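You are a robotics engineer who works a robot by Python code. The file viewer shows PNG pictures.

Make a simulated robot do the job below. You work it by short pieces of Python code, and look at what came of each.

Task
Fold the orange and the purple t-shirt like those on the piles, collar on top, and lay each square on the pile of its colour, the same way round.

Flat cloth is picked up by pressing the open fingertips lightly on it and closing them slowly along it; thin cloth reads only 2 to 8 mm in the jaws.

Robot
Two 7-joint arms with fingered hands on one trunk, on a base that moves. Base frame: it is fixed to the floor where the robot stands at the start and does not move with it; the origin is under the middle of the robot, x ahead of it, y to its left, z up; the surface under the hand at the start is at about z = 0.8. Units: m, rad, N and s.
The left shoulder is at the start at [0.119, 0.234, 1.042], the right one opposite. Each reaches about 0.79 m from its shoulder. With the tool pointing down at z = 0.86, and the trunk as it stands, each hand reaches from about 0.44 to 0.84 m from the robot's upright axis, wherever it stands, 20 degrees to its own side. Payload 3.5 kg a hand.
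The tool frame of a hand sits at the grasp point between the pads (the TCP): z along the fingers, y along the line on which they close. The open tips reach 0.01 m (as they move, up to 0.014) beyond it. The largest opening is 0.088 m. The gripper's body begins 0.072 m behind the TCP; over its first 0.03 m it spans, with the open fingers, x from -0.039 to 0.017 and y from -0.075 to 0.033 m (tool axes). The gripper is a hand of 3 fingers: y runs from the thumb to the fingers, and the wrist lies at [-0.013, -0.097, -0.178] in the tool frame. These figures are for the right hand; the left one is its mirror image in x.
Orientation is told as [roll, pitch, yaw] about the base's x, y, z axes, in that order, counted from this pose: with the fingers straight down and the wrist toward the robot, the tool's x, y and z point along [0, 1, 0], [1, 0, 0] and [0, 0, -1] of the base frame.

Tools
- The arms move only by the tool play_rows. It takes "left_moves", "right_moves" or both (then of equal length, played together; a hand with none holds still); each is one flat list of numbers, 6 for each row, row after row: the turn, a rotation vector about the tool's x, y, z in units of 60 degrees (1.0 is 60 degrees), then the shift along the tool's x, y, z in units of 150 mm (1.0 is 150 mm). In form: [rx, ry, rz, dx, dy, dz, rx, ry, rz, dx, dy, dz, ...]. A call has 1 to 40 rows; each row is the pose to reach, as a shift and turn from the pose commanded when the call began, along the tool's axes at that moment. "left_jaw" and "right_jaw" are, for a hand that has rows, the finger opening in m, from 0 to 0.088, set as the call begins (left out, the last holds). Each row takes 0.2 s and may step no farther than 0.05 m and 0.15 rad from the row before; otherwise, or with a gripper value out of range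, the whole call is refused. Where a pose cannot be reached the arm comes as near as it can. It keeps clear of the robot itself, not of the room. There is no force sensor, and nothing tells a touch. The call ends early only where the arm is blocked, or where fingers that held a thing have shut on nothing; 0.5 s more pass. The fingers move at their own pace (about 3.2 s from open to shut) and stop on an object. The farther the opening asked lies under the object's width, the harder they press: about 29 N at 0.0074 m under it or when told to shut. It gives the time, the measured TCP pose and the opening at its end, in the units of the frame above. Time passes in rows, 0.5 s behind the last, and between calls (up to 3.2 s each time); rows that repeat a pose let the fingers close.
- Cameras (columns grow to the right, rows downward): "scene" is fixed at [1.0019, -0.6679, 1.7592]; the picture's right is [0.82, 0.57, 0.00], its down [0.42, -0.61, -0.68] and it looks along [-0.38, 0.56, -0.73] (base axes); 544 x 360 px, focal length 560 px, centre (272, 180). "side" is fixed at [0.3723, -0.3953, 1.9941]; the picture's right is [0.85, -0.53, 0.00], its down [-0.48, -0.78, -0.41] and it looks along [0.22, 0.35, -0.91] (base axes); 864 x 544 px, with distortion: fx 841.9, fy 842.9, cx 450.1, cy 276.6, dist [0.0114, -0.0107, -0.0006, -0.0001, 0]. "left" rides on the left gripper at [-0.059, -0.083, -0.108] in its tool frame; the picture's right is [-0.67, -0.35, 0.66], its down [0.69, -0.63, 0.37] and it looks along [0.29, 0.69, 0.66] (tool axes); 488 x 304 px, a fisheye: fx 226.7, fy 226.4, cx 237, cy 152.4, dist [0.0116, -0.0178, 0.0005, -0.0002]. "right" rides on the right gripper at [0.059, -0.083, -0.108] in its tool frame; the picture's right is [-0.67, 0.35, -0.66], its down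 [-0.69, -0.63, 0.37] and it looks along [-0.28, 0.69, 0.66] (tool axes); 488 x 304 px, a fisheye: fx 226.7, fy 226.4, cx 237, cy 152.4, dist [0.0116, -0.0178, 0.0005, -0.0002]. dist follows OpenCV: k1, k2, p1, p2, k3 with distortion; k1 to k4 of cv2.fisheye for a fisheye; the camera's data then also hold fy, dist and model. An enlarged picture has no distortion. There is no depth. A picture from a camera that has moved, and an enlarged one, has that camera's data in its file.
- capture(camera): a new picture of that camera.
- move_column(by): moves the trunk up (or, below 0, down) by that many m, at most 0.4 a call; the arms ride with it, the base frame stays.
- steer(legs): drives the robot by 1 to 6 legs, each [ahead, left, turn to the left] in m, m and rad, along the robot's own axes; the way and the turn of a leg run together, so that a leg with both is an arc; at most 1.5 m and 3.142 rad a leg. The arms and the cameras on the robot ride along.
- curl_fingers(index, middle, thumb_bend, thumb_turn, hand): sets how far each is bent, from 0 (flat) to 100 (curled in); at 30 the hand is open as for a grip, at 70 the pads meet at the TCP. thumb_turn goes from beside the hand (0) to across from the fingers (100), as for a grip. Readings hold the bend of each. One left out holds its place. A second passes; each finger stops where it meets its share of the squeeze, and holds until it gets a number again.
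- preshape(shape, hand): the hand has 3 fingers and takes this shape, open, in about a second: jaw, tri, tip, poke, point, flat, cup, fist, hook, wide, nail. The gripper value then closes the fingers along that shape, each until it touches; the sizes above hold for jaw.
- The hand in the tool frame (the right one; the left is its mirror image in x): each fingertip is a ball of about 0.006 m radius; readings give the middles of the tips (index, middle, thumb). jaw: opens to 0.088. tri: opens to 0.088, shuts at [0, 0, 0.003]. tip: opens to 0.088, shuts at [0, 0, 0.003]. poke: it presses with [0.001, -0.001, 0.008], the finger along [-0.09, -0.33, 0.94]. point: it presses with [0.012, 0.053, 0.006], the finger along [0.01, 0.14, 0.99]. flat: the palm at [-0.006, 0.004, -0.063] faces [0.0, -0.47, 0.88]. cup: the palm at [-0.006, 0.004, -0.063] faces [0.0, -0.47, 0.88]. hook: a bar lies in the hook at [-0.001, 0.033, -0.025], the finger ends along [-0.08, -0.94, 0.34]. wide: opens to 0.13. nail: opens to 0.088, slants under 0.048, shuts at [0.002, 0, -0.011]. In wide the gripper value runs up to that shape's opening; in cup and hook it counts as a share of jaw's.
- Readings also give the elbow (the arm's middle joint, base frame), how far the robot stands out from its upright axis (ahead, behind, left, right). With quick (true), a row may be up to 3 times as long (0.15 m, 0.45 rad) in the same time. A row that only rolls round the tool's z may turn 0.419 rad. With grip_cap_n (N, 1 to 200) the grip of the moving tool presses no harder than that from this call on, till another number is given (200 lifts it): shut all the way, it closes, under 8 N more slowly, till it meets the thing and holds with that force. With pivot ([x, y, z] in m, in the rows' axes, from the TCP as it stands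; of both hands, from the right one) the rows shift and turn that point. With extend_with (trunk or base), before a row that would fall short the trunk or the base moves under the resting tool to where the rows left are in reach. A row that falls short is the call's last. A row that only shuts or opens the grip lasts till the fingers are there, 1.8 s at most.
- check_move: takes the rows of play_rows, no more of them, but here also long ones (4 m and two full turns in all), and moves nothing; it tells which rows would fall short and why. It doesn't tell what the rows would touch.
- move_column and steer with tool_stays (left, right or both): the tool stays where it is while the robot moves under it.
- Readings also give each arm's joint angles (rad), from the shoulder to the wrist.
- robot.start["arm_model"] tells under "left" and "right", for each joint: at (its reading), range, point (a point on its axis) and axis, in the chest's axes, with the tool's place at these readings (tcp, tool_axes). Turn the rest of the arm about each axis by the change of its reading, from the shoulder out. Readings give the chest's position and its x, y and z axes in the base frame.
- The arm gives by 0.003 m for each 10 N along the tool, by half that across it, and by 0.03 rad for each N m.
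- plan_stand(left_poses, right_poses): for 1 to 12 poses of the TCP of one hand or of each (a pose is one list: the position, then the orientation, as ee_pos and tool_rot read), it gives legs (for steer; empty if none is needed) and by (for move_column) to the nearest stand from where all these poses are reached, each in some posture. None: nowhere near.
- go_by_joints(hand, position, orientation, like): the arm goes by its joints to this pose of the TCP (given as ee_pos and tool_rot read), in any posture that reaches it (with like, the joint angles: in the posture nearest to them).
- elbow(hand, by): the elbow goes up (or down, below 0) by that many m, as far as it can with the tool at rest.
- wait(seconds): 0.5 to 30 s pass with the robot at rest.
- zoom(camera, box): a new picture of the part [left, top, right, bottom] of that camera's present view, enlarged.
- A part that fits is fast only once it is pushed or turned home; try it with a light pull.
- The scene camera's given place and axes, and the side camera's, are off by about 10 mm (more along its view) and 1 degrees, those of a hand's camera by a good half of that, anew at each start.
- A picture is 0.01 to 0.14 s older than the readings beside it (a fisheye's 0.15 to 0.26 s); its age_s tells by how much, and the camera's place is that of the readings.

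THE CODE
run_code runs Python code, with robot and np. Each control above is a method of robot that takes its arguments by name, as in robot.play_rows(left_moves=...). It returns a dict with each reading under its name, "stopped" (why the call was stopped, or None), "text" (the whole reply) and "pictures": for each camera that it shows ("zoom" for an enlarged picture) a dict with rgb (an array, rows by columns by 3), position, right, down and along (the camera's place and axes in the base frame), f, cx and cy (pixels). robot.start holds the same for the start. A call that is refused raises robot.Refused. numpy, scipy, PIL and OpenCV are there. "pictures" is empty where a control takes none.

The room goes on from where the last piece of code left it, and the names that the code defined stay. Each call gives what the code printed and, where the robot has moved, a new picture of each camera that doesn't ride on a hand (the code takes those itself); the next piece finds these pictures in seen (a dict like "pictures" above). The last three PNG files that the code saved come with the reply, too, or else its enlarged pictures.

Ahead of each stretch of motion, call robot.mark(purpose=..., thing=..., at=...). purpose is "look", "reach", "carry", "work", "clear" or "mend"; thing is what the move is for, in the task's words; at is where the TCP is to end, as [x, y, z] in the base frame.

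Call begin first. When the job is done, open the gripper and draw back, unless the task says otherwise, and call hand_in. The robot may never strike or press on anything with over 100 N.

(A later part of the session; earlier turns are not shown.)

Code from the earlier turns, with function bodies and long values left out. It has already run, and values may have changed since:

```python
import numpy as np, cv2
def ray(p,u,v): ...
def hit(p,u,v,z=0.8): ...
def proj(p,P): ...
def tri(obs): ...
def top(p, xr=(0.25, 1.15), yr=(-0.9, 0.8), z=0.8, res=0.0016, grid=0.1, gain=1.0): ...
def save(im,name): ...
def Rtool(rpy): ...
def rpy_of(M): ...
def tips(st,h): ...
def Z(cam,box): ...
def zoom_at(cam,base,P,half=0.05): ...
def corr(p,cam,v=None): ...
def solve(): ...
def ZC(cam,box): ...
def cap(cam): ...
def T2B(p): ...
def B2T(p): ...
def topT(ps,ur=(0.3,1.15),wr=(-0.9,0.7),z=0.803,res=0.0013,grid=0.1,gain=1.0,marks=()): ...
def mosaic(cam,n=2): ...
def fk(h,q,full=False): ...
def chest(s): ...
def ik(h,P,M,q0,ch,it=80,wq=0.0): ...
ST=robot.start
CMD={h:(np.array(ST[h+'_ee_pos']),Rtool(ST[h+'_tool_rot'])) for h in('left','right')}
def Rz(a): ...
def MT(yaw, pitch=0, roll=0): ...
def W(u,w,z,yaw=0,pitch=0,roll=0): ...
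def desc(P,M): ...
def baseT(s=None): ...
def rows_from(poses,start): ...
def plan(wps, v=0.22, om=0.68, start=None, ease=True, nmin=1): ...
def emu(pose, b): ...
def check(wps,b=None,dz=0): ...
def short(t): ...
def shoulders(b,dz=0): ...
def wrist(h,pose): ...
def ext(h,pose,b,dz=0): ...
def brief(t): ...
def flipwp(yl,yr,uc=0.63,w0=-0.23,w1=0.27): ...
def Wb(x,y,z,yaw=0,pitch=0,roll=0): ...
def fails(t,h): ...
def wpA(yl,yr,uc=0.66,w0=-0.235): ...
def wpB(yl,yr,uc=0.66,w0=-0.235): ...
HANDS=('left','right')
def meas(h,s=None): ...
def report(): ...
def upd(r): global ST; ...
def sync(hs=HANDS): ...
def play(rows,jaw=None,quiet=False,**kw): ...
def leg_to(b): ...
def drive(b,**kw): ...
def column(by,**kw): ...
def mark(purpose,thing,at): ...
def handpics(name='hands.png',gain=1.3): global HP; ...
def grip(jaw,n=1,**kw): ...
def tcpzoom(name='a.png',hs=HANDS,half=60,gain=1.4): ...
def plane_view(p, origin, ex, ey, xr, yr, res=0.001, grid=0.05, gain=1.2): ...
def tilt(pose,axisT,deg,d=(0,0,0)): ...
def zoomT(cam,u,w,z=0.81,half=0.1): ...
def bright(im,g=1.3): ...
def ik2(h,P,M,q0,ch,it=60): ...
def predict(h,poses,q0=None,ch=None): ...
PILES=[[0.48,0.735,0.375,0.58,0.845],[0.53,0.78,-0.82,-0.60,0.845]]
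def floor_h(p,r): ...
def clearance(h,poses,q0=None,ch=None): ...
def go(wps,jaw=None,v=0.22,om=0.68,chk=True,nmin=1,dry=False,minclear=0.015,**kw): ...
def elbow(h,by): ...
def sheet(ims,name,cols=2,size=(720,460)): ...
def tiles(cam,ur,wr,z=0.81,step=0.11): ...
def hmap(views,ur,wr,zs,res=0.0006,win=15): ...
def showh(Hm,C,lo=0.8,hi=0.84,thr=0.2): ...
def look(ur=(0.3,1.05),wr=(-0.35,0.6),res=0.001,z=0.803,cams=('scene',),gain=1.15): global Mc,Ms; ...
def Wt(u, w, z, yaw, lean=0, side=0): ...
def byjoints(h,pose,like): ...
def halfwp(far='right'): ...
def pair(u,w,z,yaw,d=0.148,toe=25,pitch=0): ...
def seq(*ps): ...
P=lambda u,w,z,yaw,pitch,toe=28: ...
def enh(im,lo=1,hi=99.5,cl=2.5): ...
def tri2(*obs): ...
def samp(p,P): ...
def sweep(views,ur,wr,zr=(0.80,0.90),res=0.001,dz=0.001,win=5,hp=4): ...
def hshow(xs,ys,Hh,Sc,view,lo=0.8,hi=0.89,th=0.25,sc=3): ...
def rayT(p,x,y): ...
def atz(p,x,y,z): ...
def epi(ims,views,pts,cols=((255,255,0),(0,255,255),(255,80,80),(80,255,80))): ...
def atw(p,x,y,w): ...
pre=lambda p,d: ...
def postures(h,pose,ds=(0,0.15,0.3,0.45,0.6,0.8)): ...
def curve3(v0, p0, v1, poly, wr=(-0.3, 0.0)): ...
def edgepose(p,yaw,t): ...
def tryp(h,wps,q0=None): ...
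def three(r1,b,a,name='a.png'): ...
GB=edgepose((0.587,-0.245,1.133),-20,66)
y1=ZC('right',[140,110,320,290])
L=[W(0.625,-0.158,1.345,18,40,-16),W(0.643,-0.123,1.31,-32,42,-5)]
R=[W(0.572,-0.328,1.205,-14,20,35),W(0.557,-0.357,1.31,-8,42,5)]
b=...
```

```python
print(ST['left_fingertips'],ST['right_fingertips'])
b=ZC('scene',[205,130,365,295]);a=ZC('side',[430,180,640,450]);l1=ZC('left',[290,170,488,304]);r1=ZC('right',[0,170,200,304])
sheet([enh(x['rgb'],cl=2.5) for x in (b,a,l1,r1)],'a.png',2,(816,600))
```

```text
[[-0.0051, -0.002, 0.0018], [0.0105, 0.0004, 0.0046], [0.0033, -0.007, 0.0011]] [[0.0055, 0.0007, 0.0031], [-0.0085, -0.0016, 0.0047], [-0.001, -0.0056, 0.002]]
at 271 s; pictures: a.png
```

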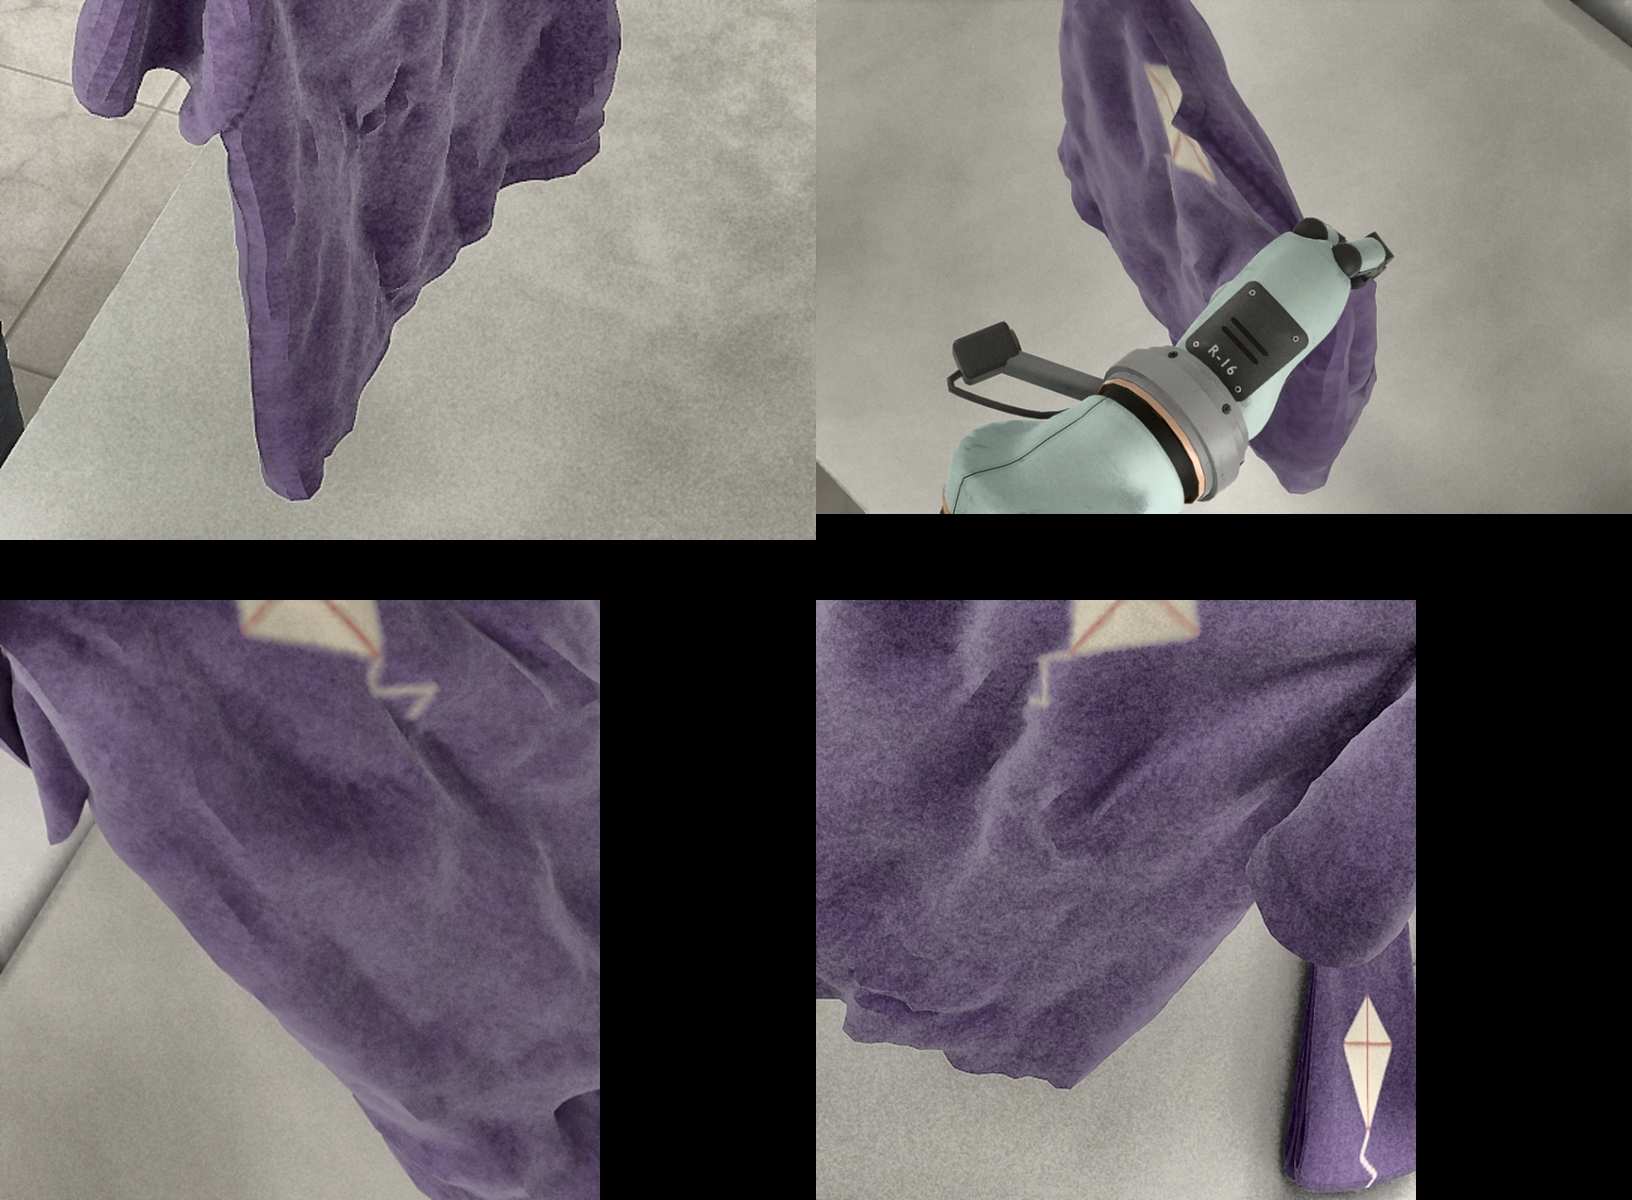

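```python
print('hem',tri2((b,(295*544/816,495*544/816)),(r1,(256*488/600,487*488/600))))
def sh(u,w,z,pyaw,yl,yr,tl,tr,ll=0,lr=0,d=0.25):
    a=np.radians(pyaw);n=np.array([-np.sin(a),np.cos(a),0]);f=np.array([np.cos(a),np.sin(a),0]);c=np.array([u,w,z])
    mk=lambda p,y,t,l:tilt(tilt(W(*p,y),n,-t),f,l)
    return {'left':mk(c+n*d/2,yl,tl,ll),'right':mk(c-n*d/2,yr,tr,lr)}
def emutest(ps,b,q0=None):
    out={}
    for h in HANDS:
        w=[emu(p[h],b) for p in ps];rows=plan({h:w[1:]},start={h:w[0]})[h]
        o=predict(h,plan({h:[w[0]]})[h]+rows,q0=None if q0 is None else q0[h]);o=o[-len(rows)-1:];Q=np.array([x[0] for x in o])
        print(h,'ext',[ext(h,p[h],b) for p in ps],'ikerr',round(max(x[2] for x in o),3),'elbow z',round(min(x[1][3][2] for x in o),2),'q0',Q[0].round(2),'q1',Q[-1].round(2))
b1=(0.08,-0.20,-25);b2=(0.08,0.04,-25)
S0=sh(0.715,-0.37,1.225,-80,-75,-50,42,25,15,0);S1=sh(0.68,-0.145,1.015,-80,-78,-50,30,22,10,0);S2=sh(0.64,0.085,0.823,-80,-80,-52,33,30,0,0)
emutest([S0,S1],b1);emutest([S1,S2],b2)
print(brief(check(seq(S0,S1),b=b1)) if False else check(seq(S0,S1),b=b1)[:400]);print(check(seq(S1,S2),b=b2)[:400])
```

```text
hem (array([ 0.5717, -0.3867,  0.9229]), np.float64(0.0063))
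left ext [0.577, 0.491] ikerr 0.0 elbow z 1.0 q0 [ 1.96  0.81 -0.46  0.6   2.13 -1.31 -0.52] q1 [ 1.    1.33 -0.15  1.33  2.48 -1.35 -0.56]
right ext [0.56, 0.581] ikerr 0.0 elbow z 1.16 q0 [ 2.68  0.32 -1.47  0.92  2.28 -2.56  2.27] q1 [ 2.71 -0.34 -1.62  0.66  2.53 -2.46  2.66]
left ext [0.508, 0.481] ikerr 0.0 elbow z 0.9 q0 [ 1.48  0.92 -0.58  1.23  1.97 -1.05 -0.32] q1 [ 0.6   1.13 -0.13  1.4   2.5  -1.15 -0.88]
right ext [0.439, 0.562] ikerr 0.084 elbow z 1.11 q0 [ 2.47  0.49 -1.65  1.68  2.24 -2.34  2.81] q1 [ 2.48 -0.37 -1.9   0.92  2.47 -2.31  2.97]
right hand would fall short: row 2 (row 2: the arm would meet the robot's body; short by 0.221 m and 0.035 rad; no clear posture reaches the last pose from here; it does with the base 0.0 m ahead and 0.2 to the left; with extend_with the robot looks for a place from which the rows are in reach)
left fingertips at the last pose, as now bent (base frame): [[0.633, 0.218, 1.011], [0.644, 0.227, 1.012
right hand would fall short: row 2 (row 2: the arm would meet the robot's body; short by 0.208 m and 0.105 rad; no clear posture reaches the last pose from here; it does with the base 0.0 m ahead and 0.2 to the left and the trunk moved by 0.15; with extend_with the robot looks for a place from which the rows are in reach)
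left fingertips at the last pose, as now bent (base frame): [[0.606, 0.185,
at 271 s; pictures: scene, side
```

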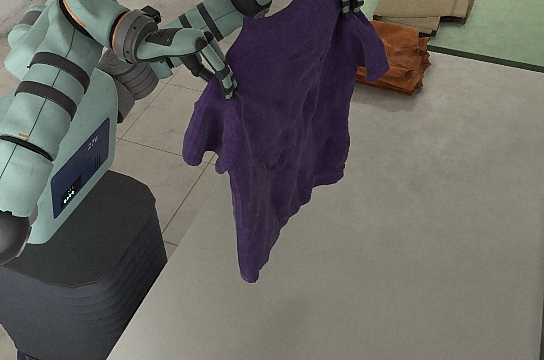

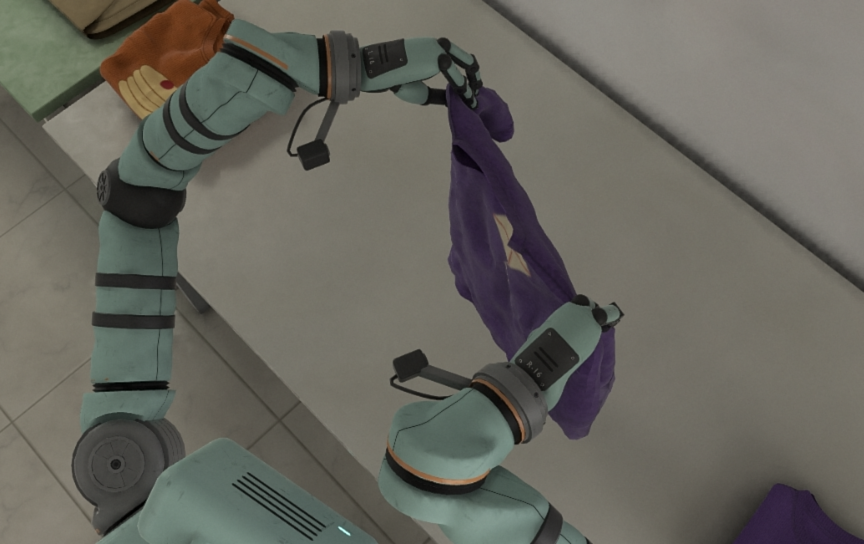

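```python
for hd in (-15,-22):
  for wb1,wb2 in ((-0.12,0.12),(-0.08,0.17)):
    b1=(0.085,wb1,hd);b2=(0.085,wb2,hd)
    S0=sh(0.70,-0.36,1.20,-76,-68,-28,45,22,12,0);S1=sh(0.675,-0.15,1.01,-80,-74,-28,28,14,10,0);S2=sh(0.645,0.075,0.82,-82,-80,-32,30,20,0,0)
    print(hd,wb1,wb2);emutest([S0,S1],b1);emutest([S1,S2],b2)
```

```text
-15 -0.12 0.12
left ext [0.587, 0.499] ikerr 0.0 elbow z 1.0 q0 [ 2.09  0.42 -0.46  0.35  2.01 -1.03 -0.61] q1 [ 1.4   0.96 -0.47  1.29  2.11 -1.22 -0.35]
right ext [0.457, 0.44] ikerr 0.0 elbow z 1.22 q0 [ 2.49  0.97 -1.33  1.61  2.24 -2.47  2.06] q1 [ 2.48  0.43 -1.52  1.69  2.27 -2.22  2.65]
left ext [0.571, 0.51] ikerr 0.0 elbow z 0.9 q0 [ 1.81  0.39 -0.7   0.67  1.86 -0.98 -0.43] q1 [ 1.09  0.79 -0.48  1.23  2.19 -1.1  -0.71]
right ext [0.341, 0.414] ikerr 0.0 elbow z 1.15 q0 [ 2.11  1.16 -1.33  2.12  1.99 -2.21  2.29] q1 [ 2.34  0.14 -1.87  1.79  2.05 -2.    2.97]
-15 -0.08 0.17
left ext [0.603, 0.504] ikerr 0.75 elbow z 1.06 q0 [ 2.2   0.28 -0.49  0.09  2.1  -0.98 -0.78] q1 [ 2.03 -0.1   1.67  1.28  0.5  -2.3  -0.73]
right ext [0.451, 0.415] ikerr 0.0 elbow z 1.22 q0 [ 2.42  1.06 -1.27  1.63  2.17 -2.45  1.97] q1 [ 2.44  0.55 -1.51  1.8   2.24 -2.22  2.64]
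left ext [0.597, 0.517] ikerr 0.014 elbow z 0.9 q0 [ 1.93  0.2  -0.69  0.35  1.92 -0.93 -0.6 ] q1 [ 1.17  0.71 -0.56  1.18  2.13 -1.02 -0.69]
right ext [0.339, 0.381] ikerr 0.0 elbow z 1.14 q0 [ 2.    1.29 -1.25  2.12  1.9  -2.14  2.11] q1 [ 2.35  0.27 -1.94  1.94  1.96 -1.93  2.97]
-22 -0.12 0.12
left ext [0.56, 0.476] ikerr 0.0 elbow z 1.0 q0 [ 1.88  0.7  -0.53  0.82  1.91 -1.   -0.31] q1 [ 1.23  1.18 -0.4   1.43  2.17 -1.16 -0.33]
right ext [0.481, 0.466] ikerr 0.0 elbow z 1.21 q0 [ 2.46  0.79 -1.25  1.48  2.13 -2.4   1.96] q1 [ 2.48  0.29 -1.46  1.55  2.2  -2.19  2.54]
left ext [0.54, 0.486] ikerr 0.0 elbow z 0.9 q0 [ 1.67  0.64 -0.73  0.99  1.79 -0.97 -0.22] q1 [ 0.91  0.97 -0.41  1.38  2.24 -1.02 -0.71]
right ext [0.371, 0.44] ikerr 0.0 elbow z 1.1 q0 [ 2.11  0.97 -1.3   1.99  1.92 -2.17  2.22] q1 [ 2.2   0.06 -1.7   1.67  2.   -2.23  2.96]
-22 -0.08 0.17
left ext [0.575, 0.479] ikerr 0.0 elbow z 1.0 q0 [ 1.97  0.57 -0.53  0.63  1.89 -0.96 -0.4 ] q1 [ 1.31  1.11 -0.47  1.41  2.08 -1.12 -0.28]
right ext [0.476, 0.442] ikerr 0.0 elbow z 1.21 q0 [ 2.4   0.88 -1.21  1.5   2.07 -2.37  1.87] q1 [ 2.43  0.41 -1.46  1.67  2.17 -2.19  2.53]
left ext [0.566, 0.491] ikerr 0.0 elbow z 0.9 q0 [ 1.78  0.47 -0.73  0.74  1.78 -0.94 -0.32] q1 [ 1.01  0.89 -0.48  1.34  2.13 -0.96 -0.65]
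right ext [0.369, 0.408] ikerr 0.0 elbow z 1.1 q0 [ 2.01  1.09 -1.23  2.    1.84 -2.11  2.06] q1 [ 2.14  0.21 -1.72  1.82  1.94 -2.25  2.97]
at 271 s; pictures: none, as the robot has not moved
```

```python
PILES[0]=[0.475,0.735,0.365,0.605,0.882]
mark('work','purple t-shirt',[0.82,-0.36,1.21])
drive((0.085,-0.145,-22))
S0=sh(0.70,-0.39,1.215,-76,-68,-26,45,22,12,0);S05=sh(0.69,-0.315,1.13,-78,-70,-24,38,18,12,0);S1=sh(0.675,-0.185,1.01,-80,-72,-22,26,14,10,0)
go(seq(S0,S05,S1),dry=True)
if go(seq(S0),v=0.15,om=0.55):
    b=ZC('scene',[170,60,430,360]);a=ZC('side',[430,100,830,500])
    sheet([enh(b['rgb']),enh(a['rgb'])],'a.png',2,(800,600))
```

```text
t 273.4 stopped None base [  0.084  -0.143 -21.795] trunk [-0.121, 0.333]
left [0.7086, -0.2036, 1.3091, -53.6, 42.0, -5.3] err [0. 0. 0.] grip 0.0 bend [72.0, 71.0, 70.0, 100.0] q [1.997, 1.246, -0.625, 1.461, 1.929, -1.271, 0.639]
right [0.5406, -0.3927, 1.31, -29.5, 41.9, 5.2] err [0. 0. 0.] grip 0.0 bend [71.0, 72.0, 73.0, 100.0] q [2.496, 0.956, -1.035, 1.766, 1.765, -2.22, 2.079]
left rows 13 clear (0.152, 'arm', 12) end q [ 1.28  1.18 -0.45  1.44  2.11 -1.15 -0.25] elbow [0.55 0.17 1.01] ikerr 0.0001
right rows 13 clear (0.268, 'hand', 12) end q [ 2.42  0.34 -1.41  1.62  2.13 -2.17  2.44] elbow [ 0.37 -0.42  1.2 ] ikerr 0.0
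dry ok
t 276.8 stopped None base [  0.084  -0.143 -21.795] trunk [-0.121, 0.333]
left [0.8211, -0.3615, 1.2158, -76.8, 45.4, 8.9] err [-0.2 -1.7  0.8] grip 0.0 bend [72.0, 71.0, 70.0, 100.0] q [1.943, 0.674, -0.518, 0.759, 1.901, -1.031, -0.298]
right [0.5786, -0.4191, 1.215, -23.8, 14.0, -17.1] err [-0.1  1.1  0. ] grip 0.0 bend [71.0, 71.0, 73.0, 100.0] q [2.485, 0.803, -1.241, 1.438, 2.138, -2.384, 1.88]
at 277 s; pictures: scene, side, a.png
```

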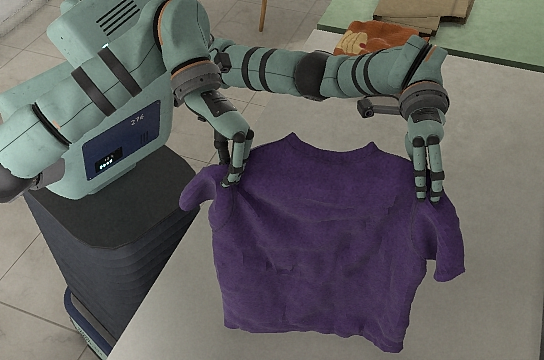

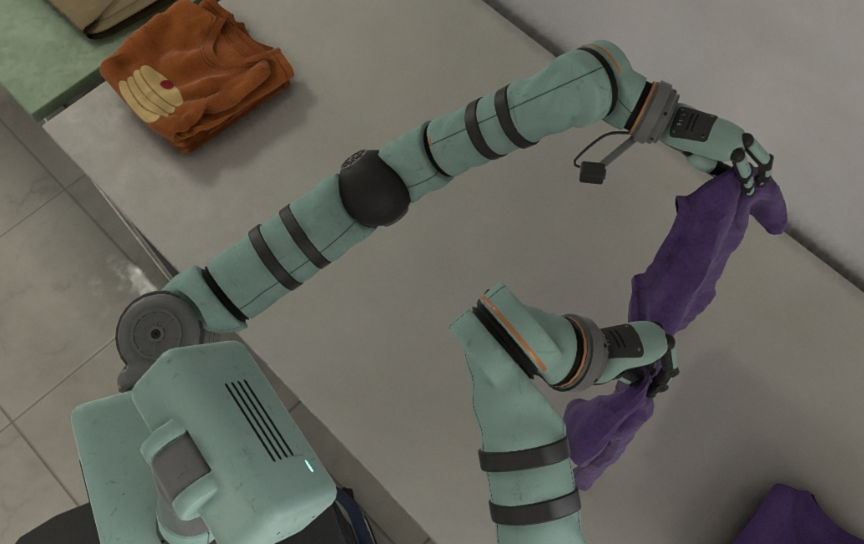

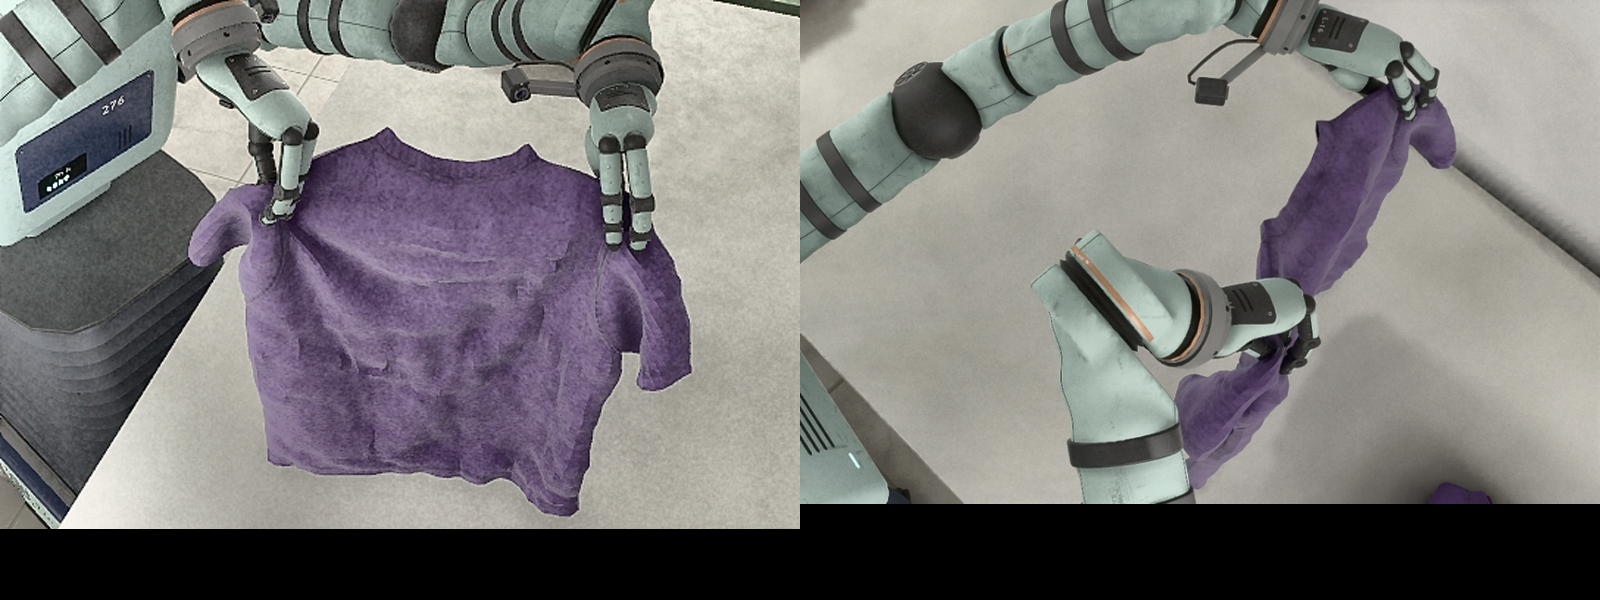

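```python
mark('work','purple t-shirt',[0.80,-0.16,1.01])
S05=sh(0.69,-0.305,1.135,-78,-70,-24,38,18,12,0);S1=sh(0.675,-0.175,1.015,-80,-72,-22,26,14,10,0)
if go(seq(S05,S1),v=0.16):
    b=ZC('scene',[170,60,430,360]);a=ZC('side',[380,130,780,530])
    sheet([enh(b['rgb']),enh(a['rgb'])],'a.png',2,(800,600))
```

```text
t 280.8 stopped None base [  0.084  -0.143 -21.795] trunk [-0.121, 0.333]
left [0.7976, -0.1558, 1.0157, -76.0, 26.9, 7.2] err [-0.5 -2.5  0.7] grip 0.0 bend [72.0, 71.0, 70.0, 100.0] q [1.272, 1.208, -0.431, 1.461, 2.128, -1.161, -0.232]
right [0.5522, -0.1961, 1.0147, -21.2, 7.4, -12.1] err [ 0.3  0.6 -0.3] grip 0.0 bend [71.0, 71.0, 73.0, 100.0] q [2.456, 0.318, -1.408, 1.593, 2.161, -2.176, 2.438]
at 281 s; pictures: scene, side, a.png
```

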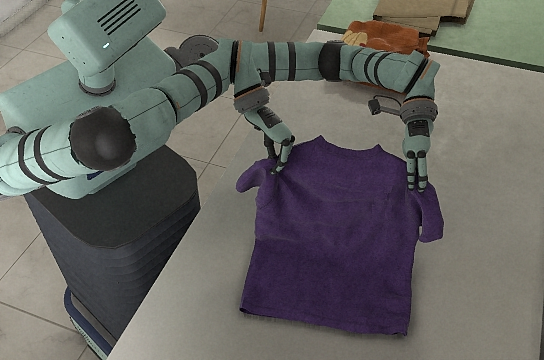

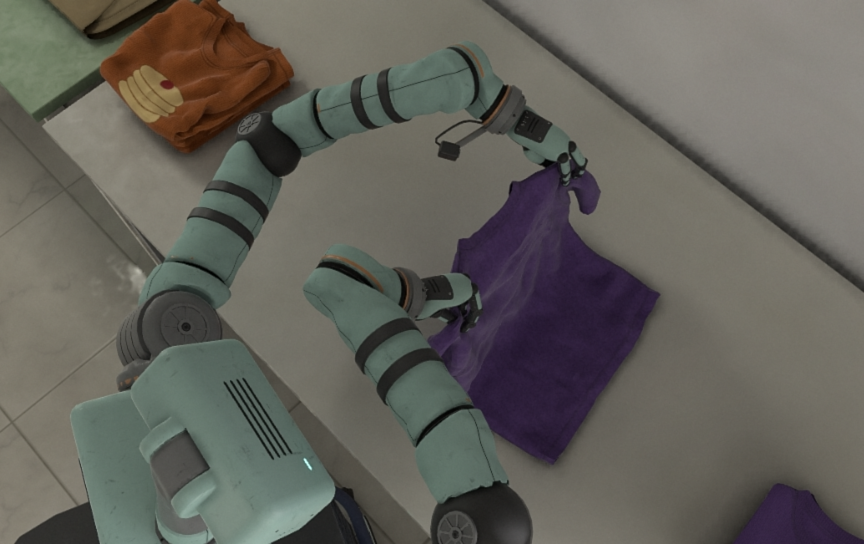

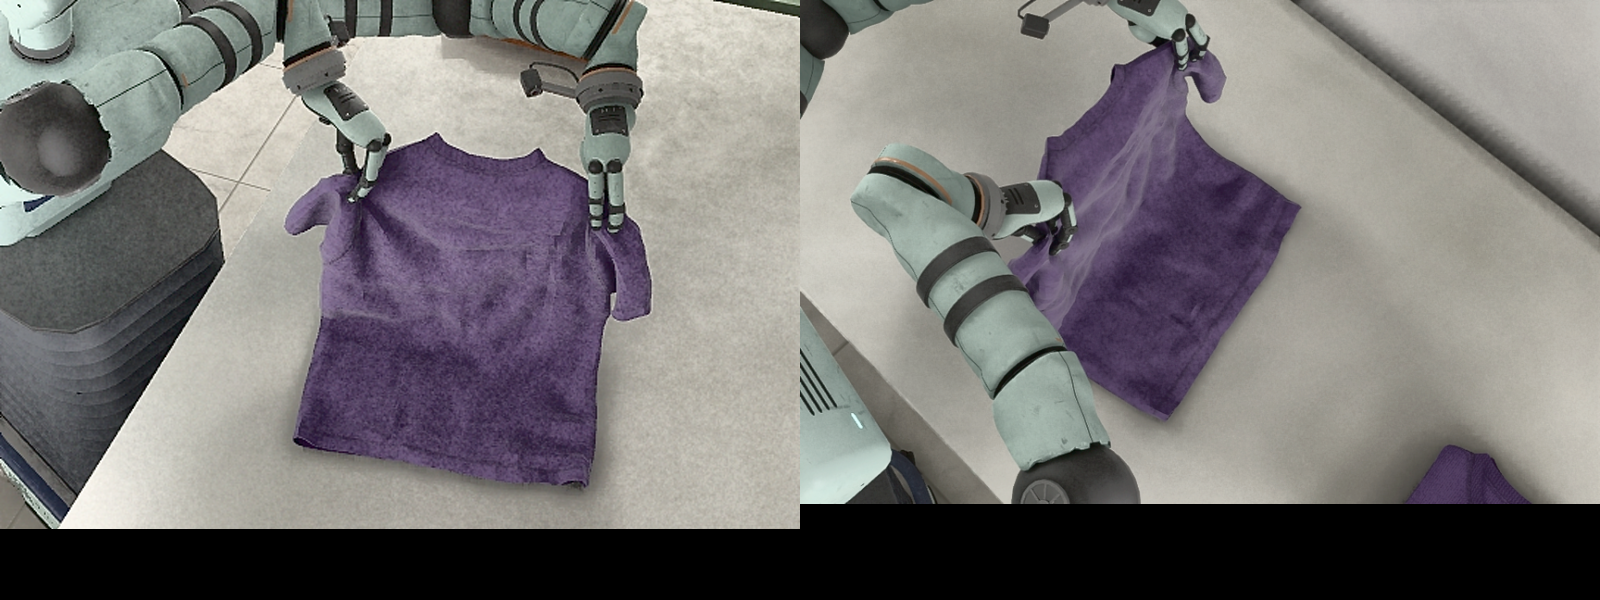

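```python
keep=dict(CMD)
drive((0.085,0.085,-22),tool_stays='both')
S15=sh(0.66,-0.065,0.915,-80,-74,-20,24,14,6,0);S2=sh(0.64,0.04,0.822,-81,-76,-18,24,16,0,0)
go(seq(S15,S2),dry=True)
print(B2T(np.array(ST['left_elbow'])))
```

```text
t 287.2 stopped None base [  0.081   0.088 -21.967] trunk [-0.121, 0.334]
left [0.799, -0.1558, 1.0163, -76.2, 26.9, 7.3] err [0. 0. 0.] grip 0.0 bend [72.0, 71.0, 70.0, 100.0] q [1.667, 0.675, -0.688, 1.07, 1.721, -1.038, -0.08]
right [0.5527, -0.1956, 1.0151, -21.4, 7.4, -12.0] err [0. 0. 0.] grip 0.0 bend [71.0, 71.0, 73.0, 100.0] q [2.149, 0.972, -1.3, 2.004, 1.927, -2.103, 2.108]
left rows 8 clear (-0.022, 'arm', 7) end q [ 0.92  1.04 -0.45  1.48  2.09 -0.99 -0.48] elbow [0.52 0.4  0.91] ikerr 0.0
right rows 8 clear (0.079, 'cam', 7) end q [ 2.11  0.18 -1.62  1.83  1.79 -2.12  2.71] elbow [ 0.41 -0.18  1.09] ikerr 0.0
NOT MOVED
[0.58284725 0.21829586 1.028     ]
at 287 s; pictures: scene, side
```

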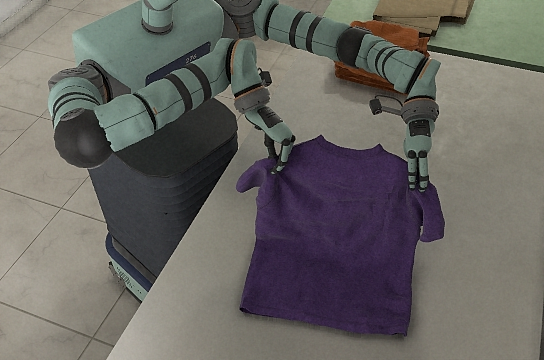

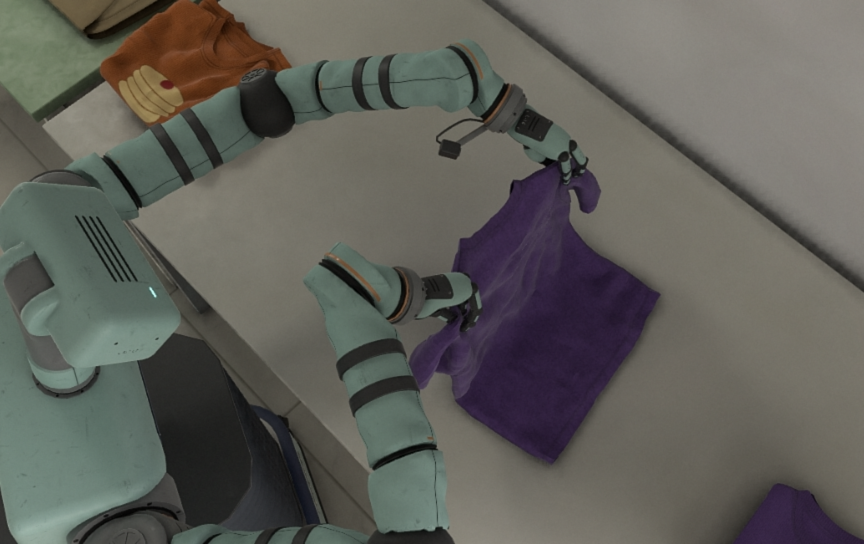

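```python
for yl,tl,ll in [(-76,24,0),(-62,12,0),(-62,20,-8),(-50,12,0),(-70,8,0)]:
    S15=sh(0.66,-0.065,0.915,-80,(yl-72)/2,-20,(tl+26)/2,14,(ll+10)/2,0);S2=sh(0.64,0.04,0.822,-81,yl,-18,tl,16,ll,0)
    print(yl,tl,ll,ext('left',S2['left'],baseT()),tryp('left',[S15['left'],S2['left']]))
qs=postures('left',CMD['left'])
S15=sh(0.66,-0.065,0.915,-80,-74,-20,24,14,6,0);S2=sh(0.64,0.04,0.822,-81,-74,-18,22,16,0,0)
for q in qs[1:]: print(tryp('left',[S15['left'],S2['left']],q0=q))
```

```text
-76 24 0 0.476 (-0.023, array([ 0.92,  1.04, -0.44,  1.48,  2.09, -1.  , -0.48]), array([0.52, 0.4 , 0.91]), np.float64(0.0))
-62 12 0 0.456 (0.019, array([ 1.08,  1.14, -0.67,  1.59,  1.77, -0.98,  0.1 ]), array([0.54, 0.4 , 0.96]), np.float64(0.0))
-62 20 -8 0.471 (-0.0, array([ 1.  ,  1.1 , -0.57,  1.5 ,  1.97, -0.96, -0.03]), array([0.53, 0.4 , 0.94]), np.float64(0.0))
-50 12 0 0.44 (0.029, array([ 1.1 ,  1.18, -0.73,  1.67,  1.55, -0.94,  0.48]), array([0.54, 0.41, 0.97]), np.float64(0.0))
-70 8 0 0.471 (0.021, array([ 1.13,  1.11, -0.68,  1.51,  1.89, -1.11, -0.06]), array([0.55, 0.39, 0.96]), np.float64(0.0))
0 [ 1.67  0.66 -0.68  1.04  1.73 -1.04 -0.11] elbow [0.58 0.21 1.03] 0.0002
0.15 [ 1.7   0.7  -0.79  1.04  1.8  -0.97 -0.12] elbow [0.58 0.22 1.04] 0.0001
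0.3 [ 1.74  0.74 -0.9   1.04  1.87 -0.9  -0.14] elbow [0.58 0.22 1.05] 0.0
0.45 [ 1.78  0.76 -1.01  1.05  1.94 -0.84 -0.17] elbow [0.58 0.23 1.06] 0.0002
0.6 [ 1.83  0.79 -1.11  1.05  2.02 -0.79 -0.2 ] elbow [0.58 0.23 1.07] 0.0
0.8 [ 1.89  0.81 -1.25  1.05  2.13 -0.71 -0.25] elbow [0.58 0.23 1.09] 0.0
(0.003, array([ 0.99,  1.12, -0.6 ,  1.5 ,  2.11, -0.89, -0.45]), array([0.53, 0.41, 0.94]), np.float64(0.0))
(0.016, array([ 1.05,  1.17, -0.71,  1.5 ,  2.18, -0.82, -0.5 ]), array([0.53, 0.41, 0.96]), np.float64(0.0))
(0.023, array([ 1.1 ,  1.21, -0.81,  1.5 ,  2.25, -0.76, -0.56]), array([0.53, 0.42, 0.97]), np.float64(0.0001))
(0.03, array([ 1.16,  1.24, -0.91,  1.51,  2.32, -0.7 , -0.62]), array([0.54, 0.42, 0.98]), np.float64(0.0001))
(0.038, array([ 1.23,  1.28, -1.04,  1.51,  2.42, -0.64, -0.7 ]), array([0.54, 0.42, 1.  ]), np.float64(0.0001))
at 287 s; pictures: none, as the robot has not moved
```

```python
S15=sh(0.66,-0.065,0.915,-80,-60,-20,15,12,4,0);S2=sh(0.64,0.04,0.822,-81,-52,-20,8,12,0,0)
mark('work','purple t-shirt',[0.765,0.06,0.822])
if go(seq(S15,S2),v=[0.15,0.12],dry=True):
    go(seq(S15,S2),v=[0.15,0.12])
    print(B2T(np.array(ST['left_elbow'])))
    look((0.35,1.0),(-0.48,0.22),res=0.0008,z=0.805,cams=('scene','side'),gain=1.5)
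```

```text
left rows 13 clear (0.036, 'arm', 12) end q [ 1.16  1.17 -0.77  1.65  1.59 -1.01  0.46] elbow [0.54 0.4  0.97] ikerr 0.0002
right rows 13 clear (0.082, 'hand', 12) end q [ 2.09  0.21 -1.6   1.85  1.77 -2.09  2.73] elbow [ 0.41 -0.19  1.09] ikerr 0.0002
dry ok
t 290.6 stopped None base [  0.081   0.088 -21.967] trunk [-0.121, 0.334]
left [0.7629, 0.061, 0.8216, -51.6, 7.1, -4.1] err [-0.6  1.4 -0.4] grip 0.0 bend [72.0, 71.0, 70.0, 100.0] q [1.143, 1.18, -0.756, 1.672, 1.581, -1.021, 0.48]
right [0.517, 0.0209, 0.822, -19.5, 5.9, -10.6] err [0.4 0.4 0. ] grip 0.0 bend [71.0, 71.0, 73.0, 100.0] q [2.107, 0.216, -1.602, 1.864, 1.785, -2.093, 2.747]
[0.54121289 0.40516368 0.972     ]
at 291 s; pictures: scene, side, t_side.png, t_scene.png
```

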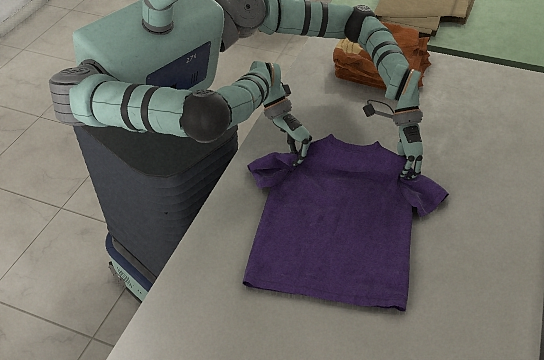

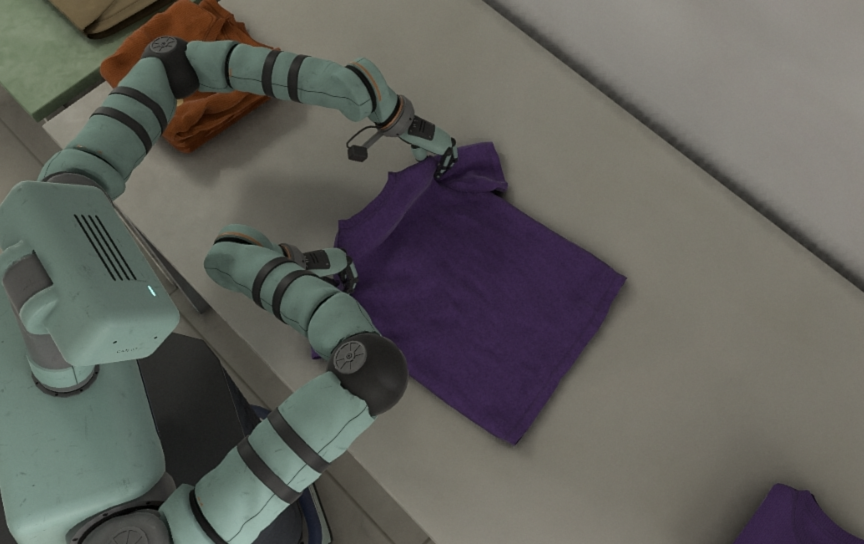

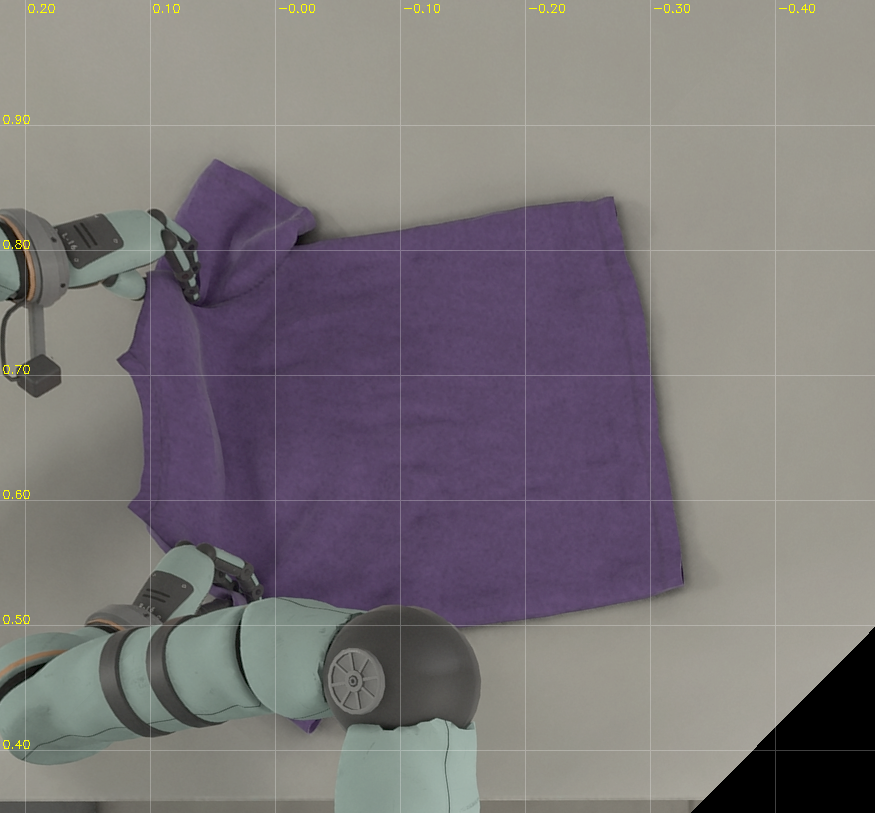

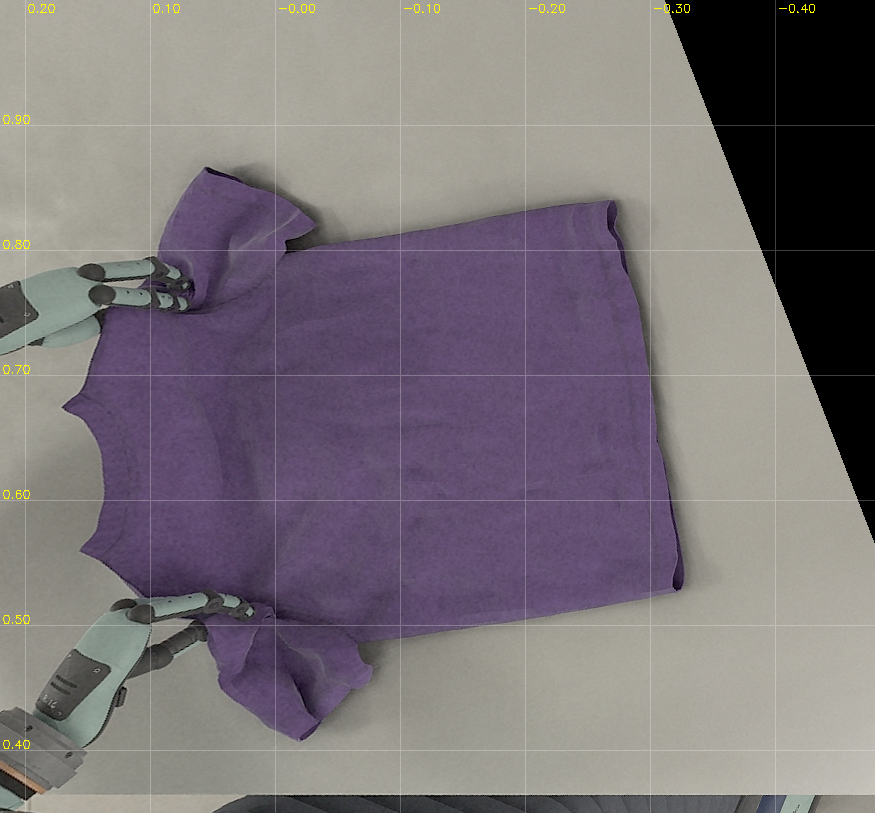

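```python
mark('clear','purple t-shirt',[0.76,0.13,0.90])
S2b=sh(0.6385,0.05,0.822,-81,-52,-20,8,12,0,0);S3=sh(0.632,0.095,0.832,-81,-48,-16,8,10,0,0,d=0.265);S4=sh(0.63,0.12,0.90,-81,-35,-5,5,5,0,0,d=0.28)
if go(seq(S2b,S3,S4),dry=True):
    grip({'left':0.028,'right':0.028})
    go(seq(S2b,S3,S4),v=[0.06,0.08,0.15])
    look((0.35,1.0),(-0.42,0.22),res=0.0007,z=0.805,cams=('scene','side'),gain=1.6)
```

```text
left rows 5 clear (0.036, 'arm', 0) end q [ 1.21  1.43 -0.73  1.77  1.68 -1.21  0.82] elbow [0.52 0.45 1.03] ikerr 0.0
right rows 5 clear (0.082, 'hand', 0) end q [ 2.14  0.19 -1.33  1.85  1.83 -2.05  2.48] elbow [ 0.41 -0.18  1.11] ikerr 0.0
dry ok
t 292.6 stopped None base [  0.081   0.088 -21.967] trunk [-0.121, 0.334]
left [0.7631, 0.061, 0.8216, -51.6, 7.1, -4.1] err [-0.4  1.4 -0.4] grip 0.0288 bend [57.0, 57.0, 56.0, 100.0] q [1.145, 1.18, -0.756, 1.672, 1.583, -1.023, 0.478]
right [0.5167, 0.0209, 0.8215, -19.4, 5.8, -10.6] err [ 0.1  0.4 -0.5] grip 0.0288 bend [57.0, 57.0, 57.0, 100.0] q [2.107, 0.218, -1.602, 1.866, 1.784, -2.091, 2.747]
t 294.7 stopped None base [  0.081   0.088 -21.967] trunk [-0.121, 0.334]
left [0.7678, 0.1433, 0.9002, -34.9, 3.4, -3.9] err [-0.5  1.4  0.2] grip 0.0288 bend [57.0, 57.0, 56.0, 100.0] q [1.206, 1.443, -0.716, 1.789, 1.693, -1.211, 0.82]
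right [0.4924, 0.0995, 0.9002, -5.1, 1.2, -4.9] err [0.7 1.4 0.2] grip 0.0288 bend [57.0, 57.0, 57.0, 100.0] q [2.162, 0.188, -1.335, 1.854, 1.838, -2.051, 2.496]
at 295 s; pictures: scene, side, t_side.png, t_scene.png
```

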